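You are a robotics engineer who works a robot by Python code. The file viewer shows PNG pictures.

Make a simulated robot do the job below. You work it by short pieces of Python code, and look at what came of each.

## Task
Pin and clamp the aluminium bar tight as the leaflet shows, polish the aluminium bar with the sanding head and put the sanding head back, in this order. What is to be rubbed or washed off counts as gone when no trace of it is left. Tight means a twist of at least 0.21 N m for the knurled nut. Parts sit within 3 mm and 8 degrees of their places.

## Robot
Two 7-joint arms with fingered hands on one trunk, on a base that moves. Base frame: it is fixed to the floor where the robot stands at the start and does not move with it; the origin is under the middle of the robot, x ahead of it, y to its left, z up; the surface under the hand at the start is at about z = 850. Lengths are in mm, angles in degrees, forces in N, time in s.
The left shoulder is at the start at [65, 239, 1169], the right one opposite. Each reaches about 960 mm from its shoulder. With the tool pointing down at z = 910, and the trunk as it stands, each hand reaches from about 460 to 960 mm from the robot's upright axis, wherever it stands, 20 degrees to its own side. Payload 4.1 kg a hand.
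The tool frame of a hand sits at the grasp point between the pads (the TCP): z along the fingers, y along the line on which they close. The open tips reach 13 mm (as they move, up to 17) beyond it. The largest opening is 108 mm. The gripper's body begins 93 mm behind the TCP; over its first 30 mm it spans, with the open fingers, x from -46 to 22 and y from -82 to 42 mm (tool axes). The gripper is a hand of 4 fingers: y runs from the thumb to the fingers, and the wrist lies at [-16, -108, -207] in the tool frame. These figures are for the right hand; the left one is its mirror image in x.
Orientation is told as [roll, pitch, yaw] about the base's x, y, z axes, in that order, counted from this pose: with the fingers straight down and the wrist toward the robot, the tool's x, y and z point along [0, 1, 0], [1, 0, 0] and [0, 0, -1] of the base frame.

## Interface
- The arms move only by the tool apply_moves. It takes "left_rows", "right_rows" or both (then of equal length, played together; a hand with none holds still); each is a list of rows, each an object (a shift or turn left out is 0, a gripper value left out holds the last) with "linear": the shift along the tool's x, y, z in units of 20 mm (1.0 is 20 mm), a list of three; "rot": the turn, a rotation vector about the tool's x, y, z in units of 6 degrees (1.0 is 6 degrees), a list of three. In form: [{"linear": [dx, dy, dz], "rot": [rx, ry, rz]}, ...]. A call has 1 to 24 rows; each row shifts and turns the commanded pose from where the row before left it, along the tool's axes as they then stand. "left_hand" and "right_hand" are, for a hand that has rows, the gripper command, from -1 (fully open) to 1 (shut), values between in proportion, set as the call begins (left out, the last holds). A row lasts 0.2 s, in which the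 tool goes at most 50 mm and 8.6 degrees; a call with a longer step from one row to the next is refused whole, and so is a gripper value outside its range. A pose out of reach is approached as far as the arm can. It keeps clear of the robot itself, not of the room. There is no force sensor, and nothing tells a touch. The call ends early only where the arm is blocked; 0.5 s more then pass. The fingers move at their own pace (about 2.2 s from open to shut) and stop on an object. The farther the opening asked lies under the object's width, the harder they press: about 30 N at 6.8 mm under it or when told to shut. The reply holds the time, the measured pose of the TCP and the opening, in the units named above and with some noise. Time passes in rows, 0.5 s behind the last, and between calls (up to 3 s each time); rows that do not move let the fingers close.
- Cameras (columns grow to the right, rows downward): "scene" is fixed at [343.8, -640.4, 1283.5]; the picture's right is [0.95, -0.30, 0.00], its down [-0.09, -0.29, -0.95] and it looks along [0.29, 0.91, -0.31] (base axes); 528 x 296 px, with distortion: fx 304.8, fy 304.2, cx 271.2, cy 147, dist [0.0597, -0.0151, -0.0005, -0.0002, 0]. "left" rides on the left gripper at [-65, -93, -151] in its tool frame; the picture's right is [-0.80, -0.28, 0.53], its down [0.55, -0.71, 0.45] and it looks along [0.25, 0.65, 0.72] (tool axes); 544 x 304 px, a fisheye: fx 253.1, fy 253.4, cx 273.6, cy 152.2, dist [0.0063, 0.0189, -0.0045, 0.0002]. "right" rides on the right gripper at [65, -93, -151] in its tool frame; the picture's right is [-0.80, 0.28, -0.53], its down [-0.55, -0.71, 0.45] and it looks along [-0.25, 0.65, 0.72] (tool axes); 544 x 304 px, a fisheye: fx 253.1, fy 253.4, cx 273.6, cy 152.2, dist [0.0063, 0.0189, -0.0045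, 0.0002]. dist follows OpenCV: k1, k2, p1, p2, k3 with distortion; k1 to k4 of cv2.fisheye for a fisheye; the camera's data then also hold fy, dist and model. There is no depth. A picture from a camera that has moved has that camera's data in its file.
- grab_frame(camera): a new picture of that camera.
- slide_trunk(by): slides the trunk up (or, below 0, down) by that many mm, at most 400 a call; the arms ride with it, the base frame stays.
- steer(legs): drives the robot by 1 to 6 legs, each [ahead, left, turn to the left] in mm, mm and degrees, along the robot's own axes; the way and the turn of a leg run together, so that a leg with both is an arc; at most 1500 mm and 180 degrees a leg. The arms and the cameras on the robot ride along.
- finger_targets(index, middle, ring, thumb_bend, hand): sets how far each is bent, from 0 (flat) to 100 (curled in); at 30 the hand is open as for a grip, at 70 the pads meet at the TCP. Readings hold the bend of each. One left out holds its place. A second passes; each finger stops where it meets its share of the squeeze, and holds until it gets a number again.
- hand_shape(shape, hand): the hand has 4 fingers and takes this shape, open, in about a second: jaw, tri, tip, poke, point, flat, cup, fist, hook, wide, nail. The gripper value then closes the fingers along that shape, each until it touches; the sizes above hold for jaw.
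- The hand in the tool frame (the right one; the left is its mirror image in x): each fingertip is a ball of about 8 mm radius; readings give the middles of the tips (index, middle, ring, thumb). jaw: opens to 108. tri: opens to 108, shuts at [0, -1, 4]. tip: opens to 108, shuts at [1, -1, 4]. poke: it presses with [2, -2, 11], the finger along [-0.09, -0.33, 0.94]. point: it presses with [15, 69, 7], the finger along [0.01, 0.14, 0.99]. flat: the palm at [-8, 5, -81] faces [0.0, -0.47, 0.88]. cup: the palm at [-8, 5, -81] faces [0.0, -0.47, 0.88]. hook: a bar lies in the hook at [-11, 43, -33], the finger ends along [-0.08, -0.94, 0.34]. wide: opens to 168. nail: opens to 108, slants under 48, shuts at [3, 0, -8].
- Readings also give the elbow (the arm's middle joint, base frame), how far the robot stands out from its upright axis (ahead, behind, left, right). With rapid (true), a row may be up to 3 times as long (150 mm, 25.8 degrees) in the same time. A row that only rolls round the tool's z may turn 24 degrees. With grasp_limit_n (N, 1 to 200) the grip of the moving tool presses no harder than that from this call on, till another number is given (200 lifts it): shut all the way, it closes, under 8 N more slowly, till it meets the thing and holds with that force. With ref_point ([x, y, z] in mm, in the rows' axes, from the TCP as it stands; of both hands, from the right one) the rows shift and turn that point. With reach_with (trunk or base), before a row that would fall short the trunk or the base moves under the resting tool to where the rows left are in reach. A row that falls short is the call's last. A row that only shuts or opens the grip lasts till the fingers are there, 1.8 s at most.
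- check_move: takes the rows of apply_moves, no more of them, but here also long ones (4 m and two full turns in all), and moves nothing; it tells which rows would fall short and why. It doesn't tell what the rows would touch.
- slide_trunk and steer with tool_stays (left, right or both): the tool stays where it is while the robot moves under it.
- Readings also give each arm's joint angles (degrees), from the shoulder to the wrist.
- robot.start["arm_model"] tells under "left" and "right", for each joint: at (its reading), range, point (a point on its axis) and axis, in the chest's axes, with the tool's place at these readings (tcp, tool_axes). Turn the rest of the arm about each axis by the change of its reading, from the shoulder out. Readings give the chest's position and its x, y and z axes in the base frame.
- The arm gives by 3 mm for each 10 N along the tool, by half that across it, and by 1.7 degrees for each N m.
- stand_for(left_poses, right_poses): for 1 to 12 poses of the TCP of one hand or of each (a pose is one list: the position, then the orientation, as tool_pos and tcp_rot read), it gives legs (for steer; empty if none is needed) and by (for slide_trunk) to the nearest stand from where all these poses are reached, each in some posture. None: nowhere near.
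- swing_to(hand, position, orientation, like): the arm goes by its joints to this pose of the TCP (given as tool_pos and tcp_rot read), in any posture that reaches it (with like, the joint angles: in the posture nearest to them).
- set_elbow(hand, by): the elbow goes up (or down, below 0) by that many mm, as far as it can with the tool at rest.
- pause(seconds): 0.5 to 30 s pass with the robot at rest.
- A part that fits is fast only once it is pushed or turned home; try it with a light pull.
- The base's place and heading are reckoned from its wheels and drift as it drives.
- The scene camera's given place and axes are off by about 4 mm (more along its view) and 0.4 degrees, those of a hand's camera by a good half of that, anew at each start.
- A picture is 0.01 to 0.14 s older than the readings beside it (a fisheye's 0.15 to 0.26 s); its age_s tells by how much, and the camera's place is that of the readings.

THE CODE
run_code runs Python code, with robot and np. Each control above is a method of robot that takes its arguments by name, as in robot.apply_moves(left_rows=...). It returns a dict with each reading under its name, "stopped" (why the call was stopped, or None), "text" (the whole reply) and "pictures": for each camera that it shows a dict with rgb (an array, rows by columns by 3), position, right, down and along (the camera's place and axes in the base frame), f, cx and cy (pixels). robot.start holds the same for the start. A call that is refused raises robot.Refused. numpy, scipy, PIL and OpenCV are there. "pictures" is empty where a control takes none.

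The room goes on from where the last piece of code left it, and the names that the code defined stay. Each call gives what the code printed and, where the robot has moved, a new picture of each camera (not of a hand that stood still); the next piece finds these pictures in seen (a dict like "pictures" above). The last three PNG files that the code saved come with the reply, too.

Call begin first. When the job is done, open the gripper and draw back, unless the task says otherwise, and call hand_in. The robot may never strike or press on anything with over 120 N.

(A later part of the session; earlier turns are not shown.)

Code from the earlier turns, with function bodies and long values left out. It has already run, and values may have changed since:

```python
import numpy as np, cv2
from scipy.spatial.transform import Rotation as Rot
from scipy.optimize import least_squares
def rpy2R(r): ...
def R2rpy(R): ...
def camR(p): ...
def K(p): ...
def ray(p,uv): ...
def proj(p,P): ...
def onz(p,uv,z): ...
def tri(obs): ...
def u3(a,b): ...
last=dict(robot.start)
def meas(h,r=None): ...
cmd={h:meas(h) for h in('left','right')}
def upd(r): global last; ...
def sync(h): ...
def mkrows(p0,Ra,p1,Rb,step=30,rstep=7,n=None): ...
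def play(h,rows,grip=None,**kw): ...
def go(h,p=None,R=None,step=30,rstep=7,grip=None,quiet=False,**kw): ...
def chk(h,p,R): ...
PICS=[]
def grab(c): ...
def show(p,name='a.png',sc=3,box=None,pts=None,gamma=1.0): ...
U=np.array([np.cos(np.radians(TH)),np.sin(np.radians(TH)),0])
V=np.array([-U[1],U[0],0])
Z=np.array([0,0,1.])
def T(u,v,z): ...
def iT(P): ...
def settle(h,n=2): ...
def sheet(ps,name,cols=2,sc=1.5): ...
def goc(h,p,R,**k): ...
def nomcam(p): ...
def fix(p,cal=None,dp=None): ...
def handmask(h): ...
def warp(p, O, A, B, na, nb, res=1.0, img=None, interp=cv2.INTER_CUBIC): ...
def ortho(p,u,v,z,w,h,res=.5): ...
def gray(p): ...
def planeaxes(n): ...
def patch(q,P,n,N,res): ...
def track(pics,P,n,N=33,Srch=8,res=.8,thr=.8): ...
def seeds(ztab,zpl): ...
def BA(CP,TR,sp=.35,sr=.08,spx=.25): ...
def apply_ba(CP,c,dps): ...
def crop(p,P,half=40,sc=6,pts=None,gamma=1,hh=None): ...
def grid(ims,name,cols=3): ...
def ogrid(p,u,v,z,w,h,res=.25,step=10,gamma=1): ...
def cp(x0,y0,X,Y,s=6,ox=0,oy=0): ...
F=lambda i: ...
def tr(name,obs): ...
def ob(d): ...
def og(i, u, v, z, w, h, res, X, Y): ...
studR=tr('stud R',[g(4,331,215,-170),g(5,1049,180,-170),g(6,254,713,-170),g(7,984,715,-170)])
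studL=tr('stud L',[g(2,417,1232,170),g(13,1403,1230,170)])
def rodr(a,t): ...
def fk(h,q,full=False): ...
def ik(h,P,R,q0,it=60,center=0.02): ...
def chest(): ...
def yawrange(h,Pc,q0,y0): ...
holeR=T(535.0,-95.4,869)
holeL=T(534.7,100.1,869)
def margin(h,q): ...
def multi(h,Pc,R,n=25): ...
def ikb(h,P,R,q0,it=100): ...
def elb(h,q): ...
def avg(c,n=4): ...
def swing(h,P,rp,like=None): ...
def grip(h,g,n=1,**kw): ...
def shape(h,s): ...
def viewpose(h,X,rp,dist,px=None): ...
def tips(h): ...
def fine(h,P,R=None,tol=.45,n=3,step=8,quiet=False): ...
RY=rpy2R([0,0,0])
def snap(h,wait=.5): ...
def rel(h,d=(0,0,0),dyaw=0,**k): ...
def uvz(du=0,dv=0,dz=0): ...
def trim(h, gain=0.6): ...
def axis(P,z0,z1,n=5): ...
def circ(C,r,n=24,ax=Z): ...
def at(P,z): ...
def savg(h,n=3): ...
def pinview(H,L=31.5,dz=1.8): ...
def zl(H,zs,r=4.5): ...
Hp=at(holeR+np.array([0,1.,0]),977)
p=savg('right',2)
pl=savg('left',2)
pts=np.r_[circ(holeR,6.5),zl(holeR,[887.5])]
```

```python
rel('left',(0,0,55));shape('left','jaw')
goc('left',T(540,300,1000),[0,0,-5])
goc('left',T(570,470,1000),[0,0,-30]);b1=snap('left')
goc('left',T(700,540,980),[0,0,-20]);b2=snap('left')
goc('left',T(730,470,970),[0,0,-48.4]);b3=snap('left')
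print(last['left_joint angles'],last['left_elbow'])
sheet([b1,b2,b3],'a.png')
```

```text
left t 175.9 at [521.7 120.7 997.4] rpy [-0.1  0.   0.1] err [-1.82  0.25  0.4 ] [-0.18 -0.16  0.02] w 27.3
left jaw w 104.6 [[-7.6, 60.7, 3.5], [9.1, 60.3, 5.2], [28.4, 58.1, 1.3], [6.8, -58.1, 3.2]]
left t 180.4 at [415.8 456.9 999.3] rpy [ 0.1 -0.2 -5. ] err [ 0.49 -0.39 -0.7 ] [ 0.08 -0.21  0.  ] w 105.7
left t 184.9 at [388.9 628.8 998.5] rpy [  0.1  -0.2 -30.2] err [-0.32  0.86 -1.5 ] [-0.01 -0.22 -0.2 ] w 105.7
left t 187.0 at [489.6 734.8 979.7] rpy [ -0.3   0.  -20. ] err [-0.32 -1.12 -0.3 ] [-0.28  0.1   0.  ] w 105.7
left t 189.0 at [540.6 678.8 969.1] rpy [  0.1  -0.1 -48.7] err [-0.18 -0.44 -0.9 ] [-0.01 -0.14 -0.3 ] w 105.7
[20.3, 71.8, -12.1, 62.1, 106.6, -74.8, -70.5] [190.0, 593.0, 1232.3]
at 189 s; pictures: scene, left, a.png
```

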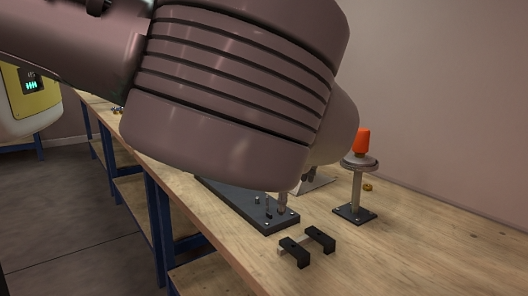

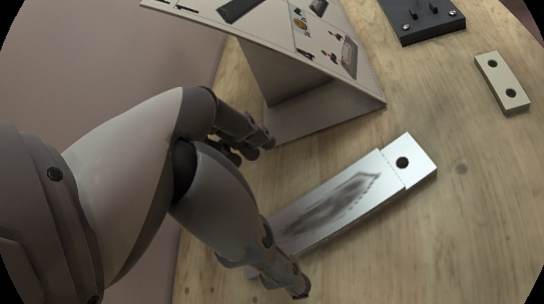

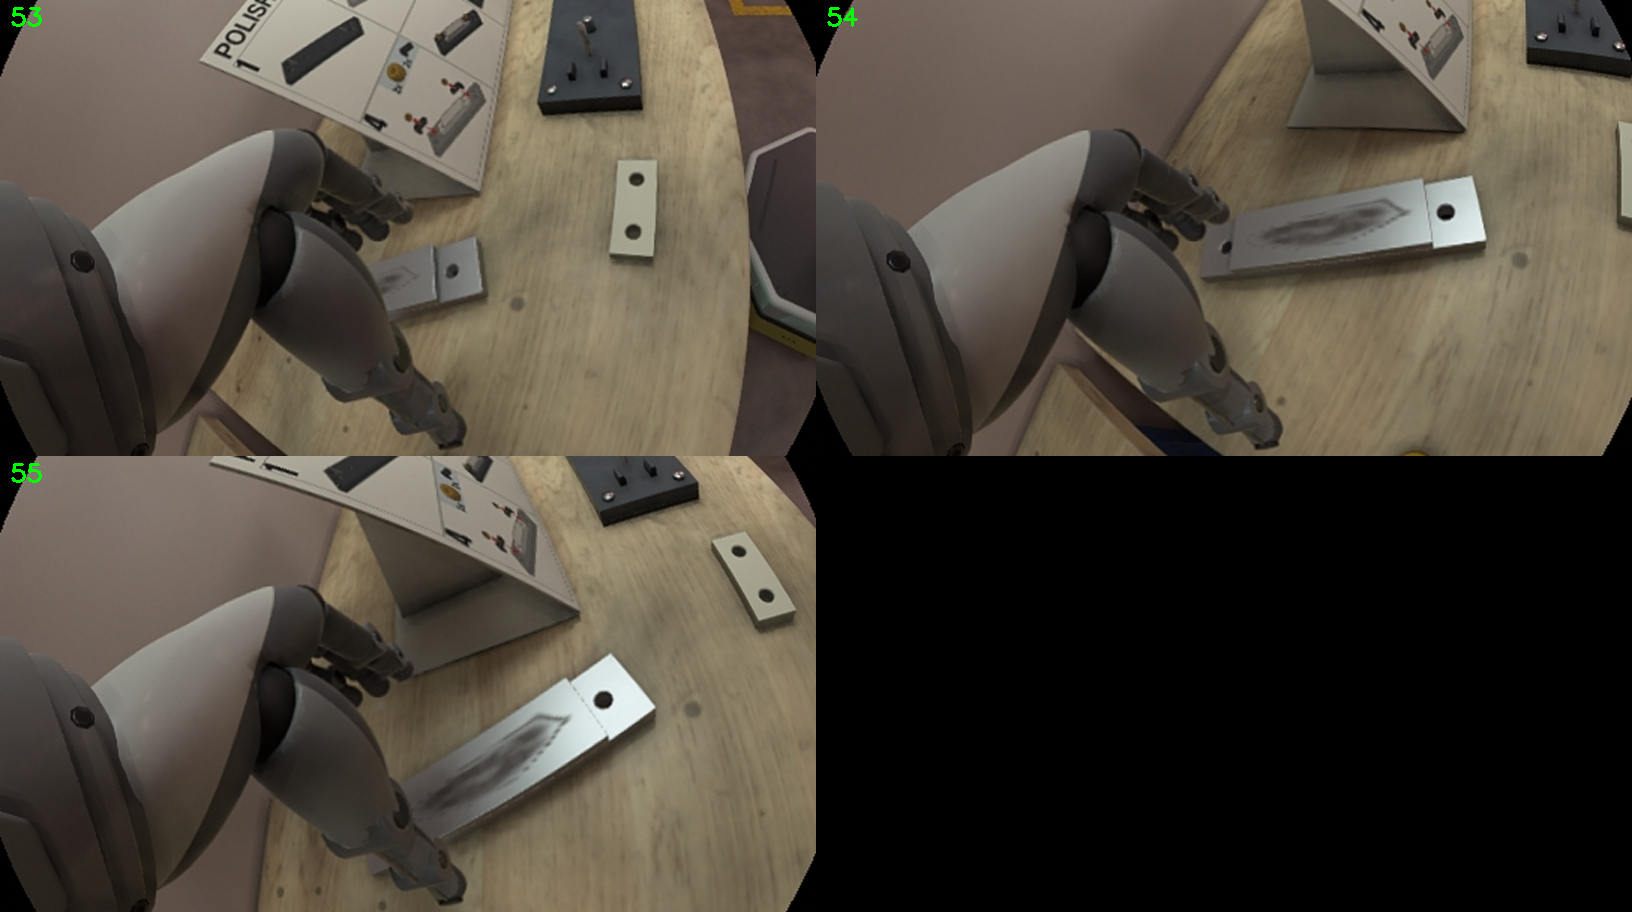

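```python
def rect(p,C,ang,w,h,res=.25,gamma=1,marks=(),step=10):
    # columns along heading ang (base frame), rows to its right
    A=np.array([np.cos(np.radians(ang)),np.sin(np.radians(ang)),0]);B=np.cross(A,Z)
    im=warp(fix(p),np.array(C,float),A,B,int(w/res),int(h/res),res).copy()
    if gamma!=1: im=(255*(im/255.)**gamma).astype(np.uint8)
    H,W=im.shape[:2]
    for m in marks:
        pts=np.array([[(W-1)/2+a/res,(H-1)/2+b/res] for a,b in m])
        for q in pts: cv2.circle(im,(int(q[0]*16),int(q[1]*16)),12,(0,255,0),-1,cv2.LINE_AA,4)
    cv2.putText(im,f"{p.get('id','')} z={C[2]:.1f}",(5,14),0,.5,(255,255,0),1)
    return im
def c2(a,b,r,n=16): t=np.linspace(0,2*np.pi,n,endpoint=False);return np.c_[a+r*np.cos(t),b+r*np.sin(t)]
def r2(a0,a1,b0,b1,s=4):
    xs=np.linspace(a0,a1,int(abs(a1-a0)/s)+2);ys=np.linspace(b0,b1,int(abs(b1-b0)/s)+2)
    return np.array([(x,y) for x in xs for y in(b0,b1)]+[(x,y) for y in ys for x in(a0,a1)])
BC=T(727.5,447.2,864.5);BA_=18.7+22.9
lo=[c2(-97.75,0,6.5),c2(97.75,0,6.5),r2(-123,-87,-27.5,27.5),r2(87,123,-27.5,27.5)];hi=[r2(-87,87,-27.5,27.5)]
ims=[]
for p in(PICS[11],b2,b3): ims+=[rect(p,BC,BA_,280,80,.35,marks=lo),rect(p,at(BC,873),BA_,280,80,.35,marks=hi)]
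grid(ims,'a.png',2)
def chkpath(h,wps,n=4):
    p0,Ra=cmd[h];rows=[]
    for P,rp in wps:
        R=rpy2R(rp) if np.ndim(rp)==1 else rp
        rows+=mkrows(p0,Ra,np.array(P,float),R,n=n);p0,Ra=np.array(P,float),R
    return robot.check_move(**{h+'_rows':rows})['text']
print(chkpath('left',[(at(BC,865),[0,0,-48.4]),(at(BC,970),[0,0,-48.4]),(T(540,450,970),[0,0,-20]),(T(535,200,970),[0,0,5]),(T(535,8,970),[0,0,18.7]),(T(535,8,885),[0,0,18.7])]))
```

```text
every row is in reach
left fingertips at the last pose, as now bent (base frame): [[565.0, 190.0, 881.0], [560.0, 207.0, 881.0], [554.0, 224.0, 885.0], [443.0, 166.0, 883.0]]
at 189 s; pictures: scene, a.png
```

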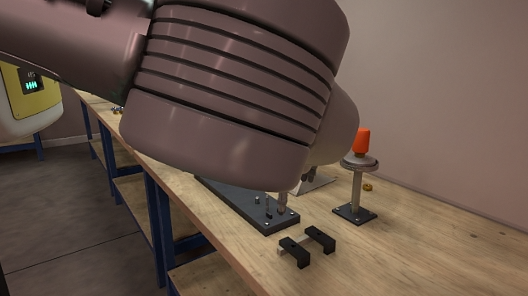

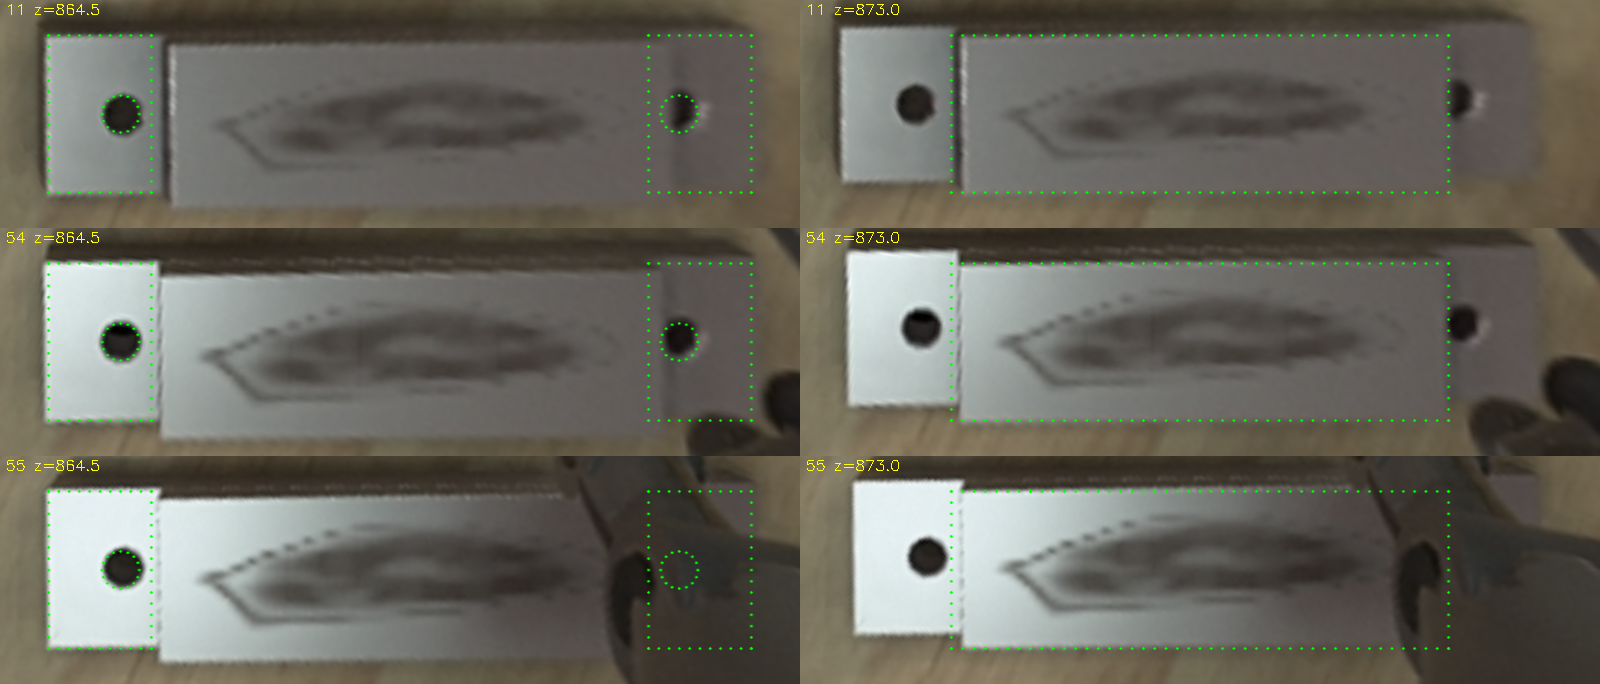

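```python
BA_=41.9;A_=np.array([np.cos(np.radians(BA_)),np.sin(np.radians(BA_)),0])
BC=T(727.5,447.2,864.5)+0.7*A_+0.5*np.cross(Z,A_)
RB=rpy2R([0,0,BA_-90]);Gp=at(BC-5*A_,865.5)
go('left',at(Gp,930),RB,grip=-.6,grasp_limit_n=25);trim('left');go('left',at(Gp,895),RB,step=12);trim('left',.5);go('left',Gp,RB,step=6)
p=snap('left');print(p['tool'][0]-Gp,last['left_fingertips'])
show(p,'a.png',2,pts=proj(fix(p),tips('left')))
```

```text
left t 190.4 at [540.  653.8 930.2] rpy [ -0.3  -0.2 -48.2] err [-2.18 -0.54  0.2 ] [-0.35  0.09 -0.1 ] w 85.2
left t 192.1 at [544.9 654.6 895. ] rpy [  0.1   0.  -48.1] err [2.72 0.26 0.  ] [ 0.07 -0.07 -0.  ] w 84.0
left t 193.6 at [543.2 655.5 866.9] rpy [  0.1   0.1 -48.1] err [1.02 1.16 1.4 ] [ 0.14 -0.01 -0.  ] w 84.0
[0.23 0.28 0.02] [[-9.5, 51.2, 4.0], [10.8, 49.9, 4.0], [27.2, 49.9, 0.0], [5.4, -49.4, 1.5]]
at 194 s; pictures: scene, left, a.png
```

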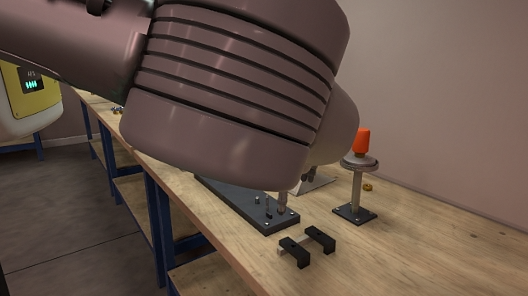

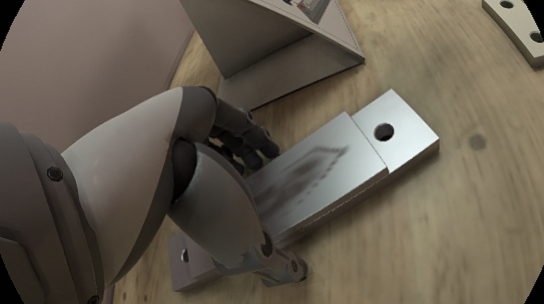

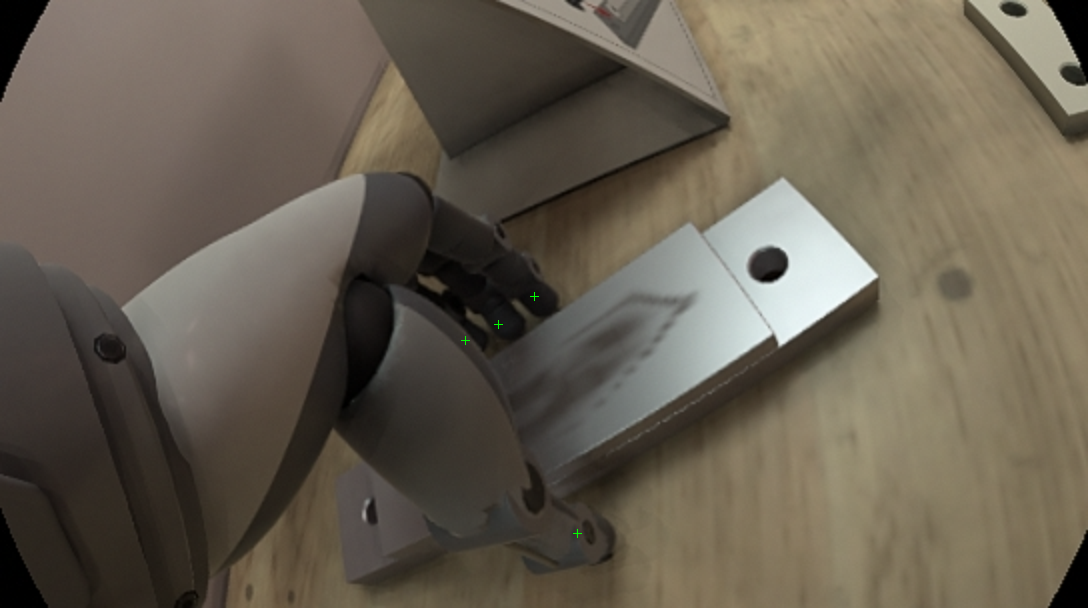

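```python
pb0=p
grip('left',1,grasp_limit_n=25);grip('left',1,n=3)
pb1=snap('left')
rel('left',(0,0,15),step=3);pb2=snap('left');print(last['left_fingertips'])
def barmarks(p,Ct,Rt):
    P,R=p['tool'];loc=np.concatenate([np.c_[m,np.zeros(len(m))] for m in lo]+[np.c_[hi[0],np.full(len(hi[0]),8.5)]])
    return P+(Ct+loc@Rt.T)@R.T
lo=[c2(-97.75,0,7),c2(97.75,0,7),r2(-124.5,-85,-27.5,27.5),r2(85,124.5,-27.5,27.5)];hi=[r2(-85,85,-27.5,27.5)]
P,R=pb0['tool'];Ct=R.T@(BC-P);Rt=R.T@np.array([A_,np.cross(Z,A_),Z]).T;print(Ct)
grid([crop(q,q['tool'][0],150,3,barmarks(q,Ct,Rt),hh=115) for q in(pb0,pb1,pb2)],'a.png',2)
```

```text
left g 1 w 51.5 bend [51.0, 51.0, 51.0, 50.0] tips [[-8.9, 33.3, 4.5], [9.9, 34.0, 3.9], [28.2, 33.9, 0.3], [2.9, -33.3, 3.0]] pos [542.9, 655.7, 866.6]
left g 1 w 46.9 bend [51.0, 51.0, 51.0, 55.0] tips [[-8.9, 33.3, 4.5], [10.0, 33.2, 4.8], [28.4, 33.2, -0.6], [2.9, -33.3, 3.0]] pos [543.2, 655.3, 866.8]
left t 198.9 at [541.8 653.7 880.4] rpy [  0.1   0.  -48.1] err [-0.38 -0.64 -0.1 ] [ 0.07 -0.07 -0.  ] w 46.7
[[-9.2, 33.1, 4.3], [10.0, 33.2, 4.8], [28.4, 33.2, -0.6], [2.9, -33.3, 3.0]]
[4.64 0.06 1.03]
at 199 s; pictures: scene, left, a.png
```

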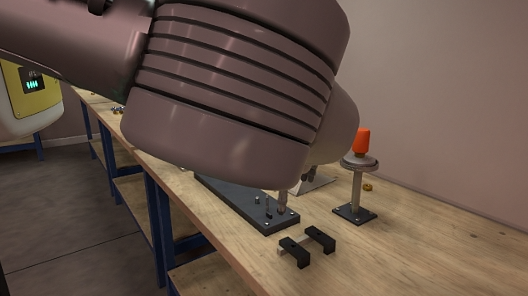

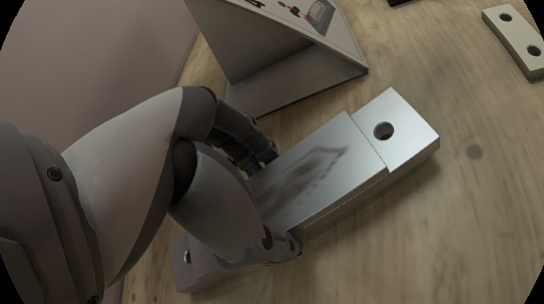

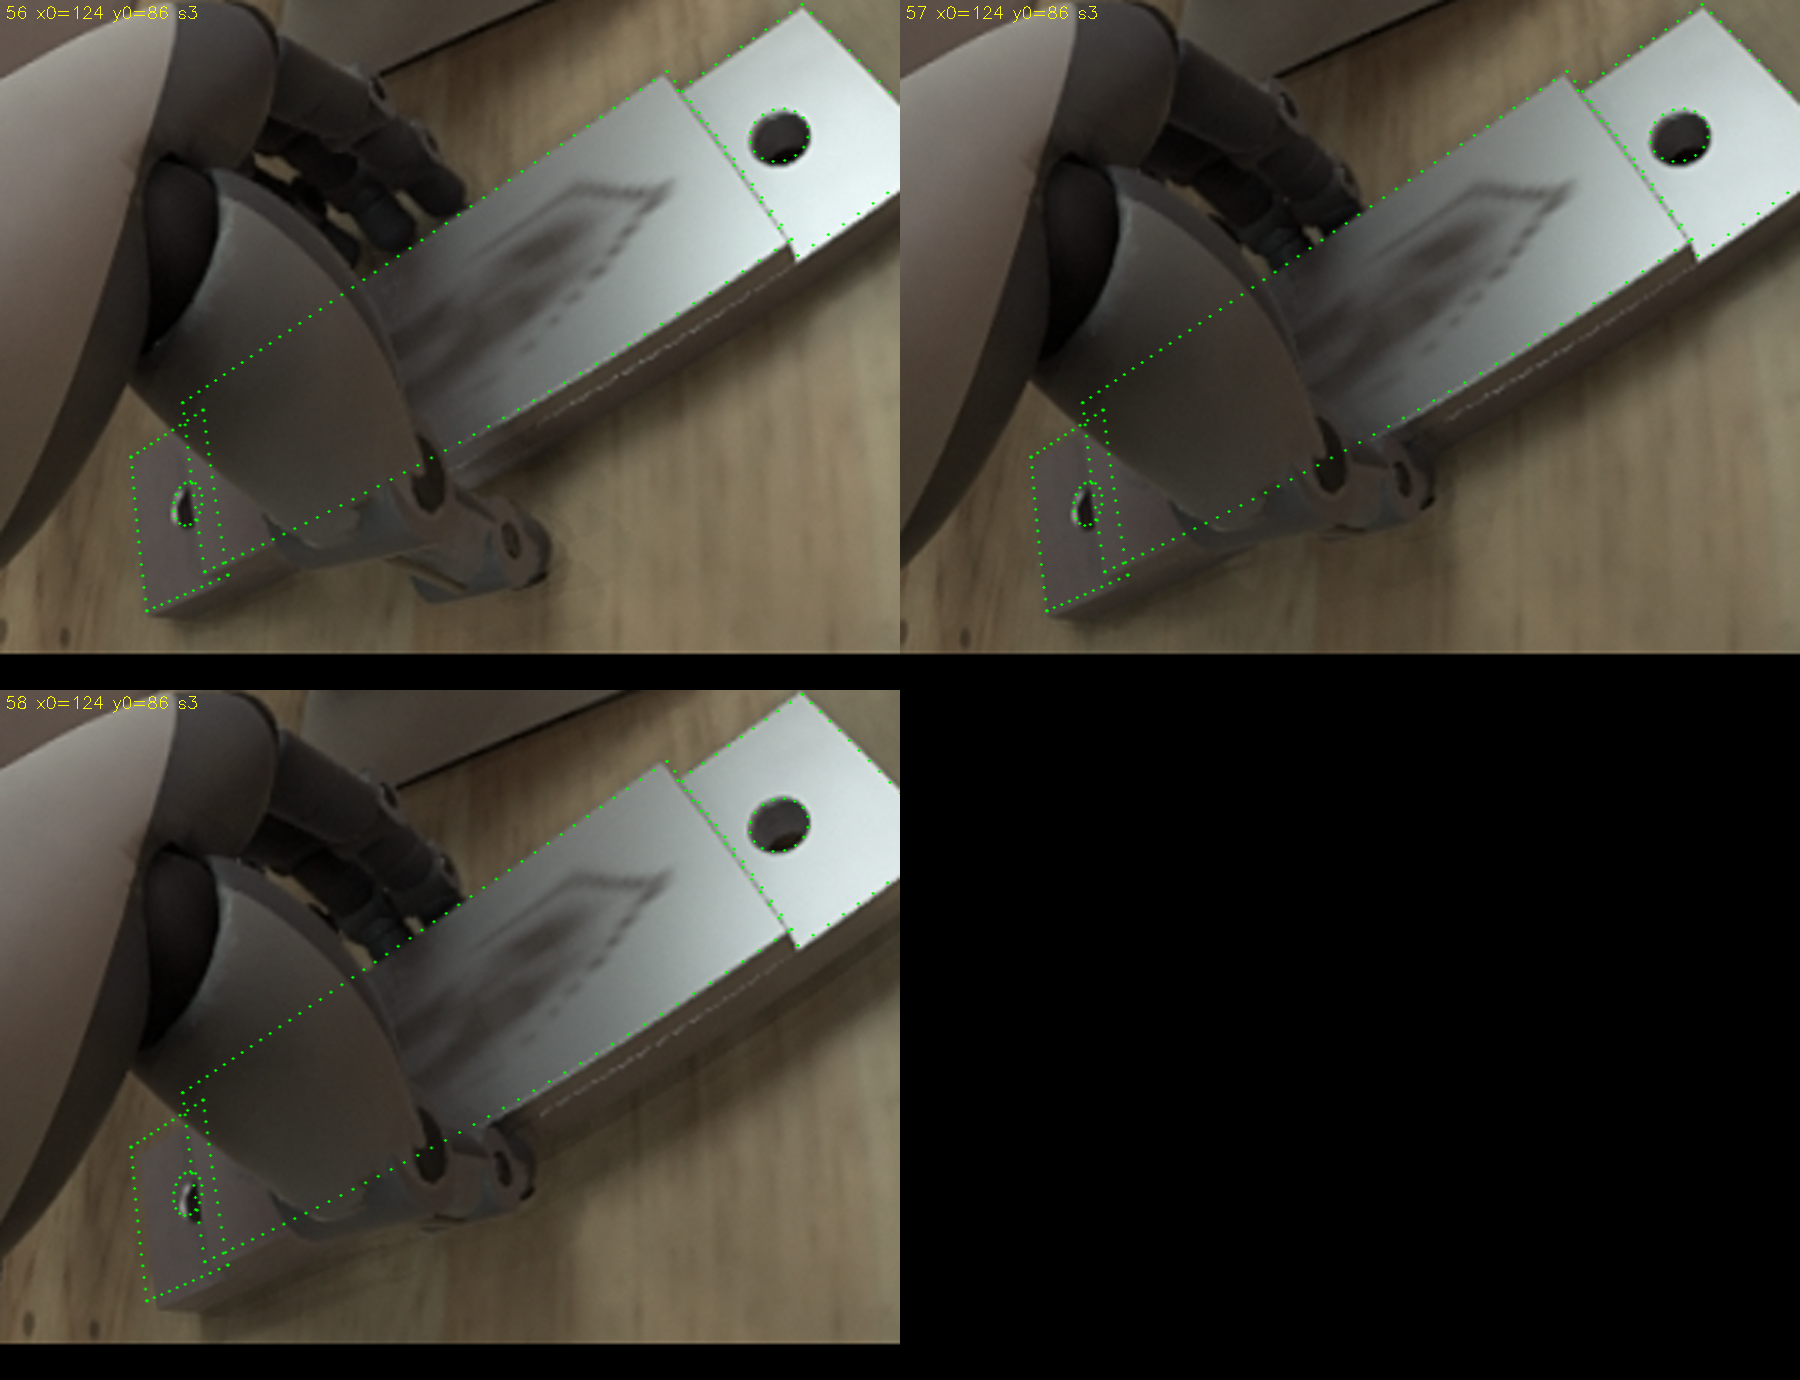

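```python
RP=rpy2R([0,0,18.7])
rel('left',(0,0,90),step=15)
for P,y in((T(560,450,970),-25),(T(535,330,970),0),(T(535,150,970),10),(T(535,-2.3,970),18.7)):
    r=goc('left',P,[0,0,y],step=20,rstep=4)
    print(last['left_joint angles'],last['left_fingertips'])
    if r is None or r['stopped']: break
pb3=savg('left',2);pr3=savg('right',2)
grid([crop(pb3,pb3['tool'][0],170,3,barmarks(pb3,Ct,Rt),hh=115)],'a.png',1)
```

```text
left t 201.1 at [542.1 653.9 971.9] rpy [  0.1   0.  -48.1] err [-0.08 -0.44  1.4 ] [ 0.07 -0.07 -0.  ] w 46.5
left t 203.4 at [386.4 605.1 970.4] rpy [  0.   -0.1 -25.3] err [ 0.24 -0.69  0.4 ] [-0.04 -0.09 -0.3 ] w 46.1
[-43.6, 89.9, 12.3, 110.7, 104.8, -26.7, -32.2] [[-8.8, 31.7, 3.8], [8.7, 32.8, 4.3], [28.4, 33.2, -0.6], [2.9, -33.3, 3.0]]
left t 205.4 at [400.9 484.4 969.5] rpy [0.  0.1 0.1] err [-0.06  0.29 -0.5 ] [-0.   0.1  0.1] w 46.0
[-32.1, 71.3, 1.7, 133.8, 34.2, -49.4, 43.1] [[-8.8, 31.7, 3.8], [8.7, 32.8, 4.3], [28.4, 33.2, -0.6], [2.9, -33.3, 3.0]]
left t 208.5 at [459.  313.9 968.6] rpy [ 0.2 -0.2 10. ] err [ 0.33  0.29 -1.4 ] [ 0.23 -0.16  0.  ] w 45.8
[1.2, 51.5, -29.6, 140.8, 11.6, -87.8, 62.3] [[-8.8, 31.7, 3.8], [8.7, 32.8, 4.3], [28.4, 33.2, -0.6], [2.9, -33.3, 3.0]]
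left t 210.7 at [507.2 168.1 967.2] rpy [ 0.1  0.  18.7] err [-0.29 -1.25 -2.8 ] [ 0.09  0.03 -0.  ] w 45.8
[19.9, 28.8, -46.6, 129.8, -1.5, -109.0, 72.1] [[-8.8, 31.7, 3.8], [8.7, 32.8, 4.3], [27.8, 33.1, 0.0], [3.1, -33.6, 3.3]]
at 212 s; pictures: scene, left, a.png
```

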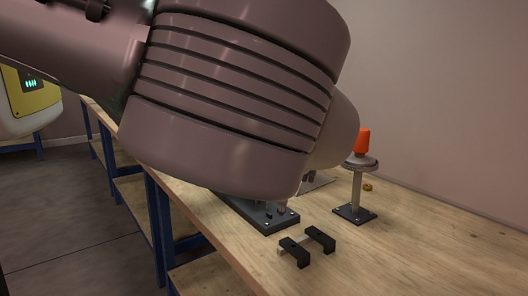

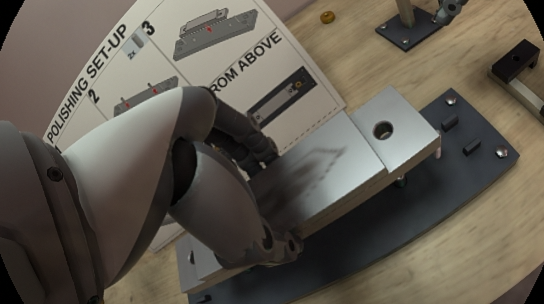

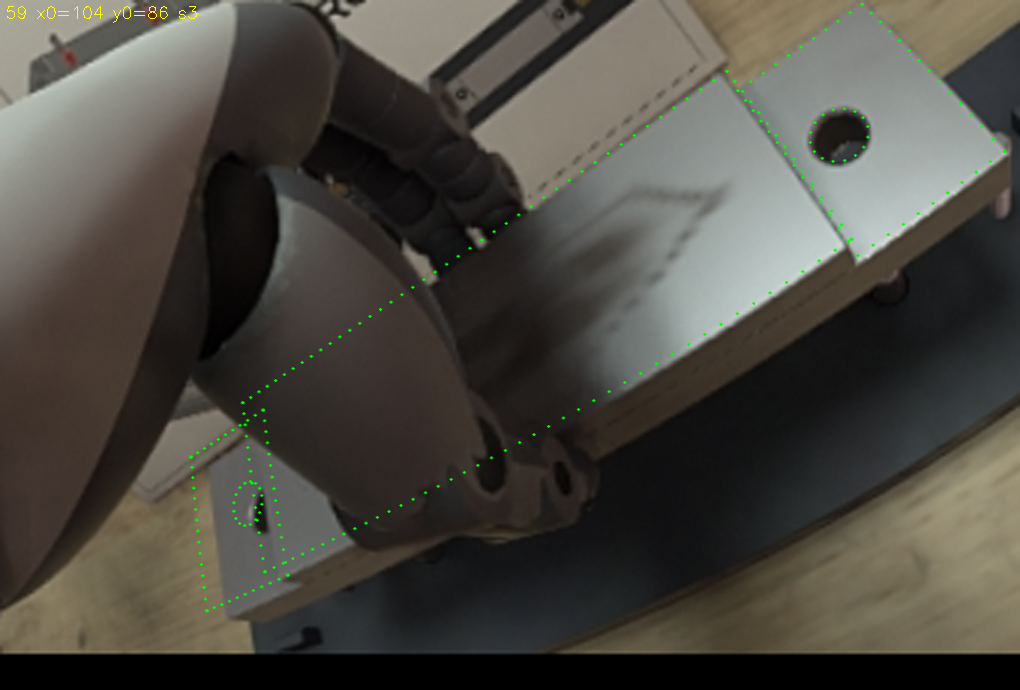

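```python
from scipy.ndimage import map_coordinates,gaussian_filter
def seg(a,b,s=3,trimv=2):
    a=np.array(a,float);b=np.array(b,float);L=np.linalg.norm(b-a);d=(b-a)/L
    t=np.arange(trimv,L-trimv+.01,s);return np.c_[a+t[:,None]*d,np.tile(d,(len(t),1))]
def arc(c,r,a0=0,a1=360,n=20):
    t=np.radians(np.linspace(a0,a1,n,endpoint=(a1-a0)<360))
    return np.c_[c[0]+r*np.cos(t),c[1]+r*np.sin(t),np.full(n,c[2]),-np.sin(t),np.cos(t),np.zeros(n)]
def edgefit(views,P0,R0_,free=(0,1,2,3,4,5),rng_=(5,3,2,1.5),prior=(20,20,20,10,10,10),minmag=1.5,verbose=True):
    # views: list of (picture, edge samples Nx6 in the object's frame); pose in base frame
    x=np.zeros(6);free=list(free)
    pose=lambda x:(P0+x[:3],Rot.from_rotvec(np.radians(x[3:])).as_matrix()@R0_)
    Qs=[fix(p) for p,_ in views];G=[[gaussian_filter(p['rgb'][...,c].astype(float),.6) for c in range(3)] for p,_ in views]
    for rg in rng_:
        P,R=pose(x);M=[]
        for q,g,(p,E) in zip(Qs,G,views):
            X=P+E[:,:3]@R.T;uv=proj(q,X);tt=proj(q,X+.3*E[:,3:]@R.T)-uv;tt/=np.linalg.norm(tt,axis=1)[:,None];nn=np.c_[-tt[:,1],tt[:,0]]
            s=np.arange(-rg-.25,rg+.26,.25);S=uv[:,None]+s[None,:,None]*nn[:,None]
            I=np.stack([np.mean([map_coordinates(gc,[S[...,1]+k*tt[:,1:2],S[...,0]+k*tt[:,0:1]],order=3,mode='nearest') for k in(-1,0,1)],0) for gc in g],-1)
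            D=np.linalg.norm(I[:,2:]-I[:,:-2],axis=-1)/.5/1.73;j=D.argmax(1);ok=(j>0)&(j<D.shape[1]-1)&(D.max(1)>minmag)&(uv[:,0]>3)&(uv[:,0]<540)&(uv[:,1]>3)&(uv[:,1]<300)
            j=np.clip(j,1,D.shape[1]-2);ii=np.arange(len(j));a,b,c=D[ii,j-1],D[ii,j],D[ii,j+1]
            off=s[1:-1][j]+.25*np.clip(.5*(a-c)/(a-2*b+c-1e-9),-1,1)
            M.append((q,E[ok,:3],(uv+off[:,None]*nn)[ok],nn[ok]))
        def res(y):
            xx=x.copy();xx[free]=y;P,R=pose(xx)
            return np.concatenate([((proj(q,P+E@R.T)-t)*n).sum(1) for q,E,t,n in M if len(E)]+[y/np.array(prior)[free]])
        o=least_squares(res,x[free],loss='soft_l1',f_scale=.3,diff_step=None,x_scale=1.);x[free]=o.x
    if verbose:
        sd=np.sqrt(np.diag(np.linalg.inv(o.jac.T@o.jac)))*.3
        print('fit dx',x,'sd',sd,'n',[len(m[1]) for m in M],'of',[len(E) for _,E in views],'med',np.median(abs(o.fun)).round(2))
    return pose(x)
def barall():
    loc=np.concatenate([np.c_[m,np.zeros(len(m))] for m in lo]+[np.c_[hi[0],np.full(len(hi[0]),8.5)]]);return loc
# bar frame: x toward the left end (tool +x), y toward the robot, z up, origin at the step's level
EL=np.r_[seg((-124.5,-27.5,0),(-124.5,27.5,0)),seg((-124.5,-27.5,0),(-90,-27.5,0)),seg((-124.5,27.5,0),(-86,27.5,0)),arc((-97.75,0,0),7),
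  seg((-85,-27.5,8.5),(-30,-27.5,8.5)),seg((-85,27.5,8.5),(-15,27.5,8.5)),seg((124.5,-20,0),(124.5,27.5,0)),seg((124.5,27.5,0),(92,27.5,0))]
P,R=pb3['tool'];Pb=P+R@Ct;Rb=Rot.from_rotvec(np.radians(-2.5)*U).as_matrix()@R@Rt
Pb,Rb=edgefit([(pb3,EL)],Pb-2.5*Z,Rb)
print('bar',iT(Pb),'axes uvz',iT(Rb.T).round(4).tolist(),'tool',iT(P))
grid([crop(pb3,P,170,3,Pb+barall()@Rb.T,hh=115),crop(pr3,Pb,90,5,Pb+barall()@Rb.T,hh=69)],'a.png',1)
```

```text
fit dx [-2.7   0.19  1.01 -0.74  0.39 -0.27] sd [0.23 0.11 0.23 0.22 0.21 0.11] n [121] of [127] med 0.34
bar [532.85   2.11 963.8 ] axes uvz [[0.0033, 0.9985, -0.0545], [-1.0, 0.0038, 0.009], [0.0092, 0.0545, 0.9985]] tool [535.3   -3.59 966.31]
at 212 s; pictures: a.png
```

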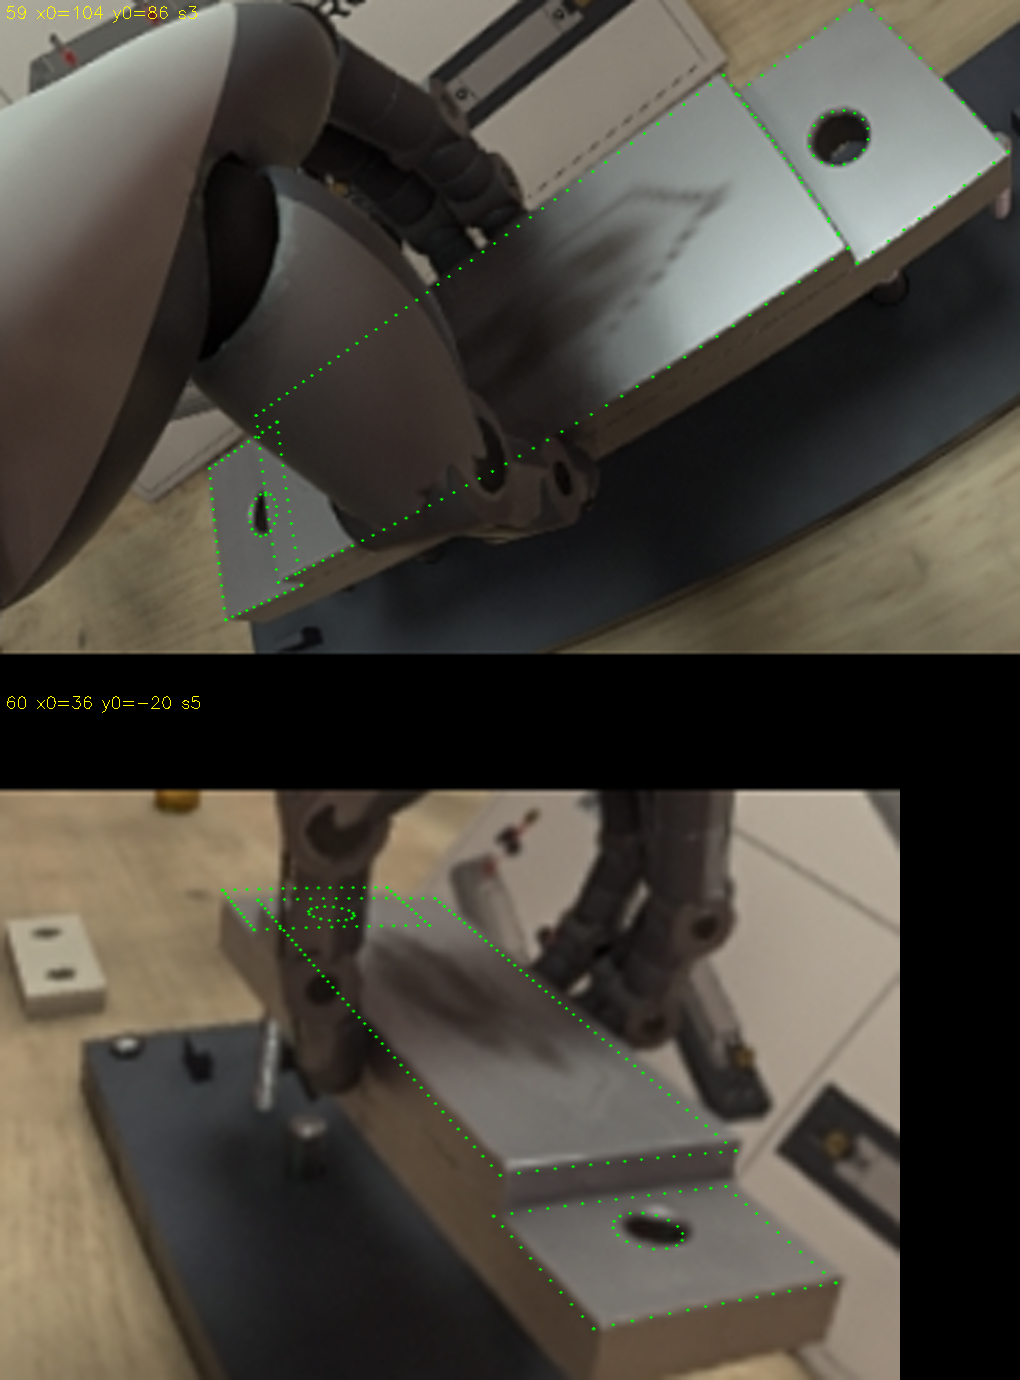

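```python
ER=np.r_[seg((-124.5,-27.5,0),(-124.5,27.5,0)),seg((-124.5,-27.5,0),(-90,-27.5,0)),seg((-124.5,27.5,0),(-86,27.5,0)),arc((-97.75,0,0),7,n=12),
  seg((-85,-27.5,8.7),(-20,-27.5,8.7)),seg((-85,27.5,8.7),(-25,27.5,8.7)),seg((-85,-27.5,8.7),(-85,27.5,8.7)),seg((-85,-25,0),(-85,25,0)),seg((-124.5,-27.5,-16),(-124.5,27.5,-16)),seg((-124.5,27.5,-16),(-20,27.5,-16),5)]
Pb,Rb=edgefit([(pb3,EL),(pr3,ER)],Pb,Rb,rng_=(3,2,1.5))
print('bar',iT(Pb),'axes uvz',iT(Rb.T).round(4).tolist())
Rgoal=np.array([V,-U,Z]).T;Cgoal=(holeL+holeR)/2
def movepart(h,Pb,Rb,Pg,Rg,**k):
    # move the tool so that a held part at (Pb,Rb) comes to (Pg,Rg)
    P,R=cmd[h];D=Rg@Rb.T
    return go(h,Pg+D@(P-Pb),D@R,**k)
trim('left',1.0)
movepart('left',Pb,Rb,at(Cgoal,914),Rgoal,step=10,rstep=1)
def barview(Pb,Rb):
    pl=savg('left',2);pr=savg('right',2)
    P1,R1=edgefit([(pl,EL)],Pb,Rb,rng_=(4,2,1.5),verbose=False);print('left only',iT(P1),iT(R1.T)[0].round(4),iT(R1.T)[1].round(4))
    Pb,Rb=edgefit([(pl,EL),(pr,ER)],P1,R1,rng_=(3,2,1.5))
    print('bar',iT(Pb),'axes uvz',iT(Rb.T).round(4).tolist(),'tool',iT(pl['tool'][0]))
    print('hole R off',iT(Pb+Rb@[-97.75,0,-16]-holeR),'hole L off',iT(Pb+Rb@[97.75,0,-16]-holeL))
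    pts=np.r_[Pb+barall()@Rb.T];ex=np.r_[circ(holeR,6.5),circ(holeL,6.5),circ(at(holeR,887.7),4.5),circ(at(holeL,887.7),4.5),[studR,studL]]
    grid([crop(pl,pl['tool'][0]+uvz(0,-10),175,4,np.r_[pts,ex],hh=115,gamma=.7),crop(pr,Pb+uvz(0,-50),100,7,np.r_[pts,ex],hh=65,gamma=.7)],'a.png',1)
    return Pb,Rb
Pb,Rb=barview(at(Cgoal,914),Rgoal);print(last['left_joint angles'])
```

```text
fit dx [ 0.18  0.2   0.5   0.19 -1.07  0.33] sd [0.07 0.07 0.07 0.06 0.15 0.04] n [99, 151] of [127, 166] med 0.39
bar [533.09   2.23 964.3 ] axes uvz [[-0.0014, 0.9983, -0.0574], [-1.0, -0.0019, -0.0097], [-0.0098, 0.0574, 0.9983]]
left t 213.5 at [510.1 168.1 917. ] rpy [ 3.3  0.4 18.7] err [-0.28 -0.95  0.96] [-0.04 -0.18  0.08] w 45.8
left only [533.97   1.78 914.83] [ 0.01  1.   -0.02] [-1.    0.01  0.01]
fit dx [ 0.74 -0.12 -0.4   0.68 -0.71  0.33] sd [0.08 0.05 0.08 0.06 0.12 0.05] n [109, 162] of [127, 166] med 0.29
bar [534.62   1.43 914.43] axes uvz [[0.002, 1.0, -0.0095], [-1.0, 0.002, -0.006], [-0.006, 0.0095, 0.9999]] tool [536.5   -3.88 916.98]
hole R off [-0.48 -1.07 30.36] hole L off [ 0.22 -1.08 28.5 ]
[18.1, 28.7, -50.3, 122.9, -4.5, -103.8, 73.0]
at 214 s; pictures: scene, left, a.png
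```

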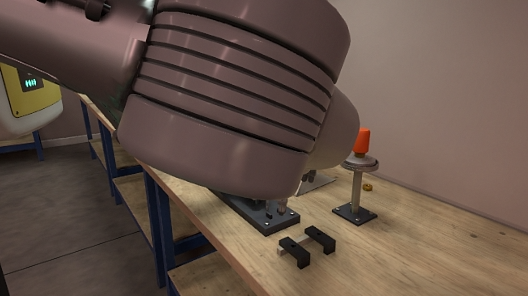

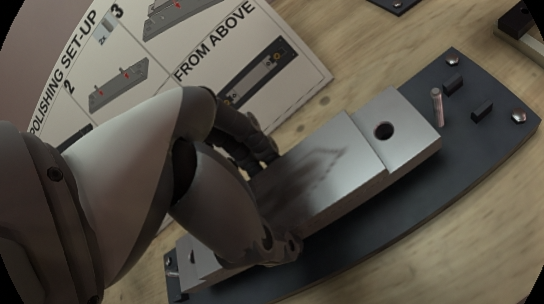

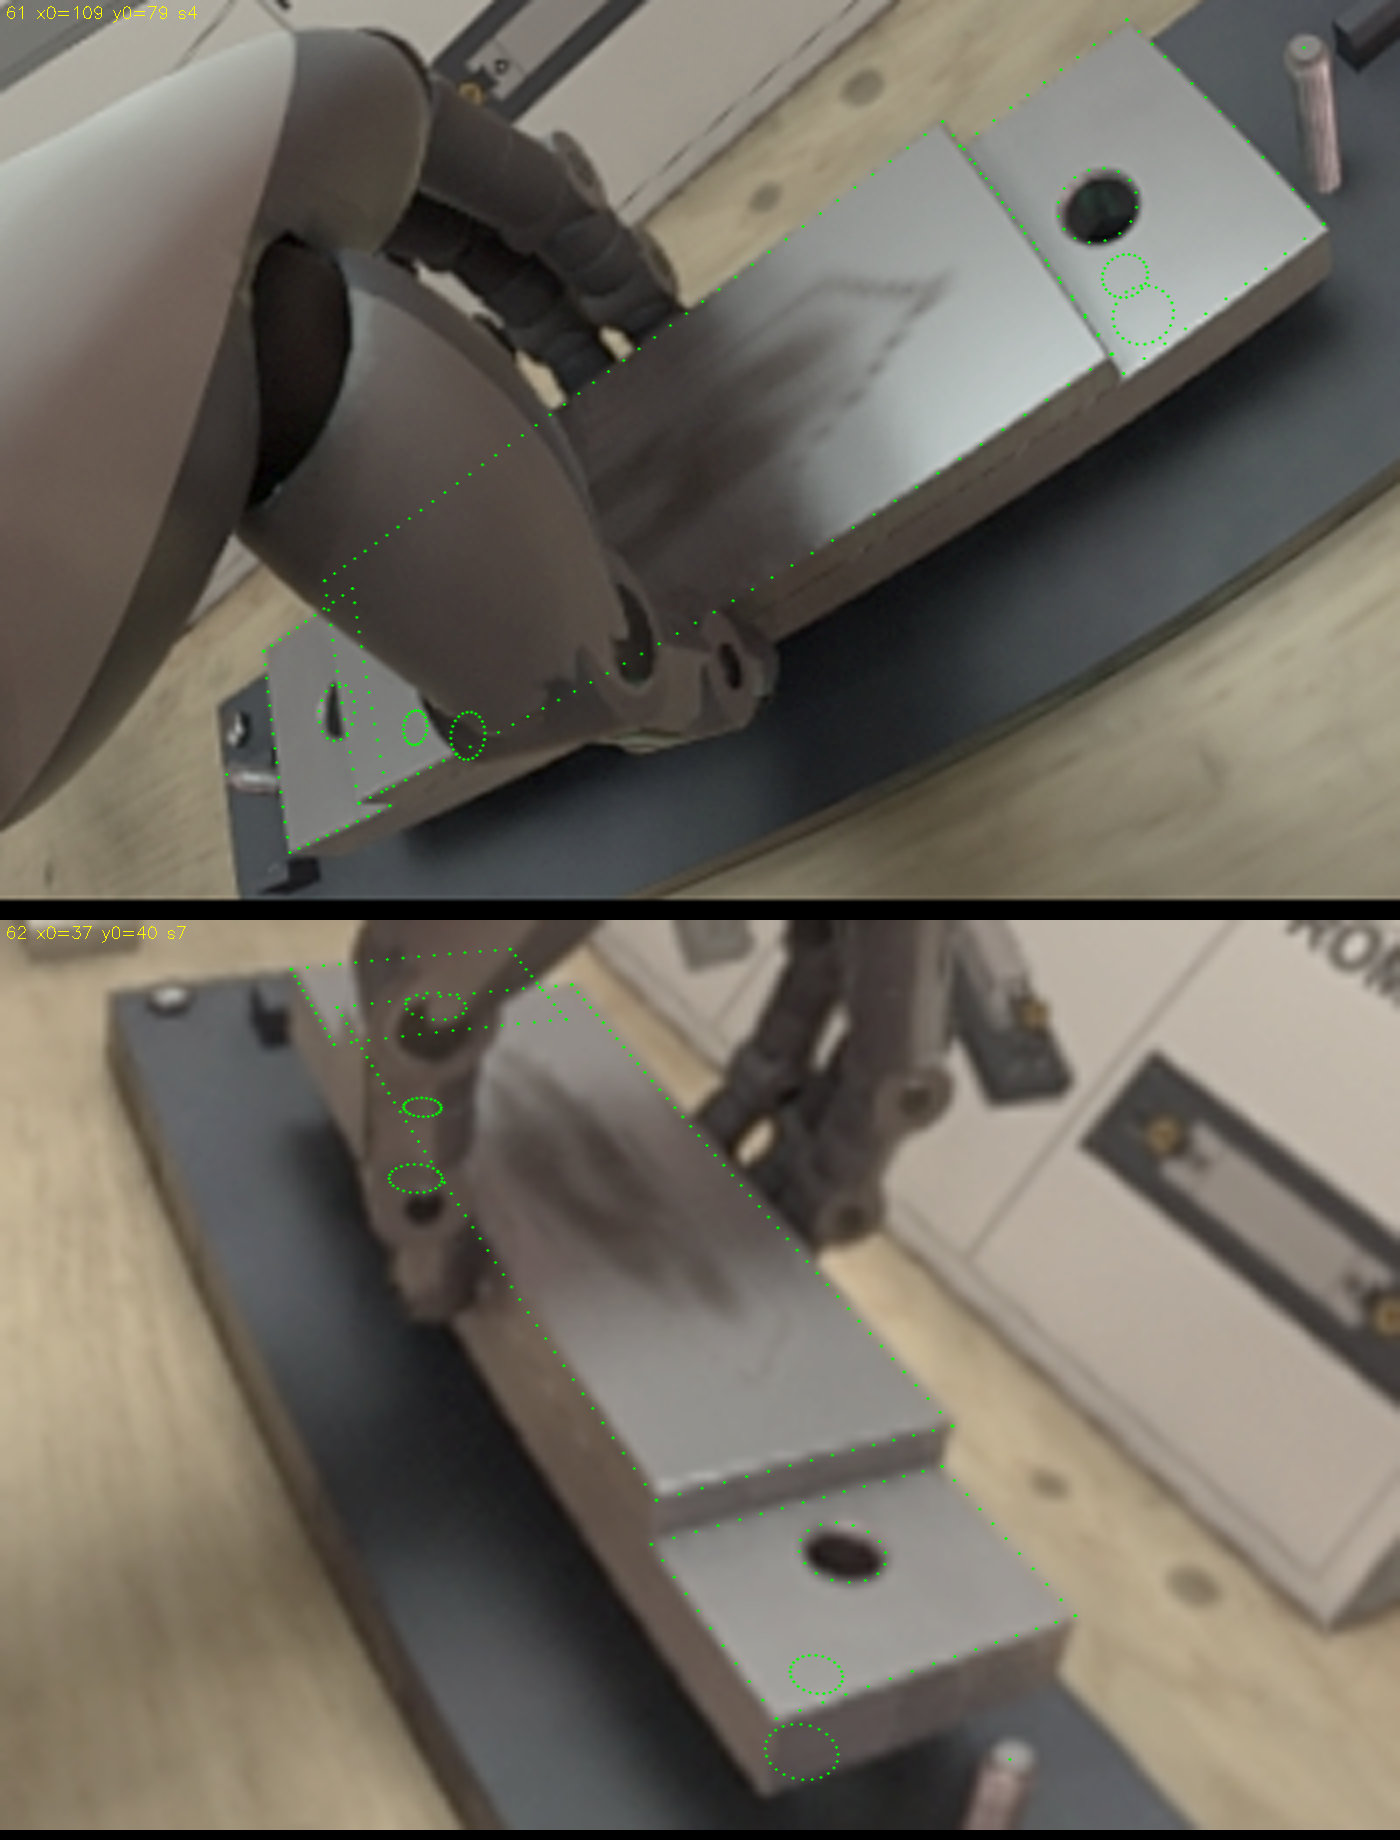

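```python
P,R=cmd['left'];pm,Rm=PICS[61]['tool'];cmd['left']=(pm,Rm)
movepart('left',Pb,Rb,at(Cgoal+0.2*U,907),Rgoal,step=3,rstep=1)
for i in range(4):
    rel('left',(0,0,-2.5),step=1.3)
    if meas('left')[0][2]-cmd['left'][0][2]>2.6: print('resist');break
Pb,Rb=barview(at(Cgoal,cmd['left'][0][2]-2.5),Rgoal)
```

```text
left t 215.6 at [509.1 170.8 909.1] rpy [ 4.   0.7 18.7] err [-0.46  1.46 -0.39] [ 0.16  0.02 -0.18] w 45.7
left t 216.5 at [509.9 168.6 909. ] rpy [ 4.   0.7 18.7] err [ 0.34 -0.74  2.01] [ 0.16  0.02 -0.18] w 45.7
left t 217.4 at [509.1 169.6 904.8] rpy [ 4.   0.7 18.7] err [-0.46  0.26  0.31] [ 0.16  0.02 -0.18] w 45.7
left t 218.3 at [511.4 170.  903.1] rpy [ 4.   0.7 18.7] err [1.84 0.66 1.11] [ 0.16  0.02 -0.18] w 45.7
left t 219.9 at [509.3 170.6 900.9] rpy [ 4.   0.7 18.7] err [-0.26  1.26  1.41] [ 0.16  0.02 -0.18] w 45.7
left only [534.35   4.34 898.77] [0. 1. 0.] [-1.    0.    0.01]
fit dx [ 1.32 -0.29 -0.89  1.26 -1.32  0.6 ] sd [0.07 0.05 0.08 0.07 0.13 0.04] n [104, 162] of [127, 166] med 0.3
bar [535.51   3.64 897.88] axes uvz [[-0.0058, 0.9999, 0.0152], [-0.9999, -0.0056, -0.0142], [-0.0141, -0.0153, 0.9998]] tool [537.01  -1.56 900.61]
hole R off [ 1.3   1.55 11.4 ] hole L off [ 0.46  1.52 14.37]
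at 221 s; pictures: scene, left, a.png
```

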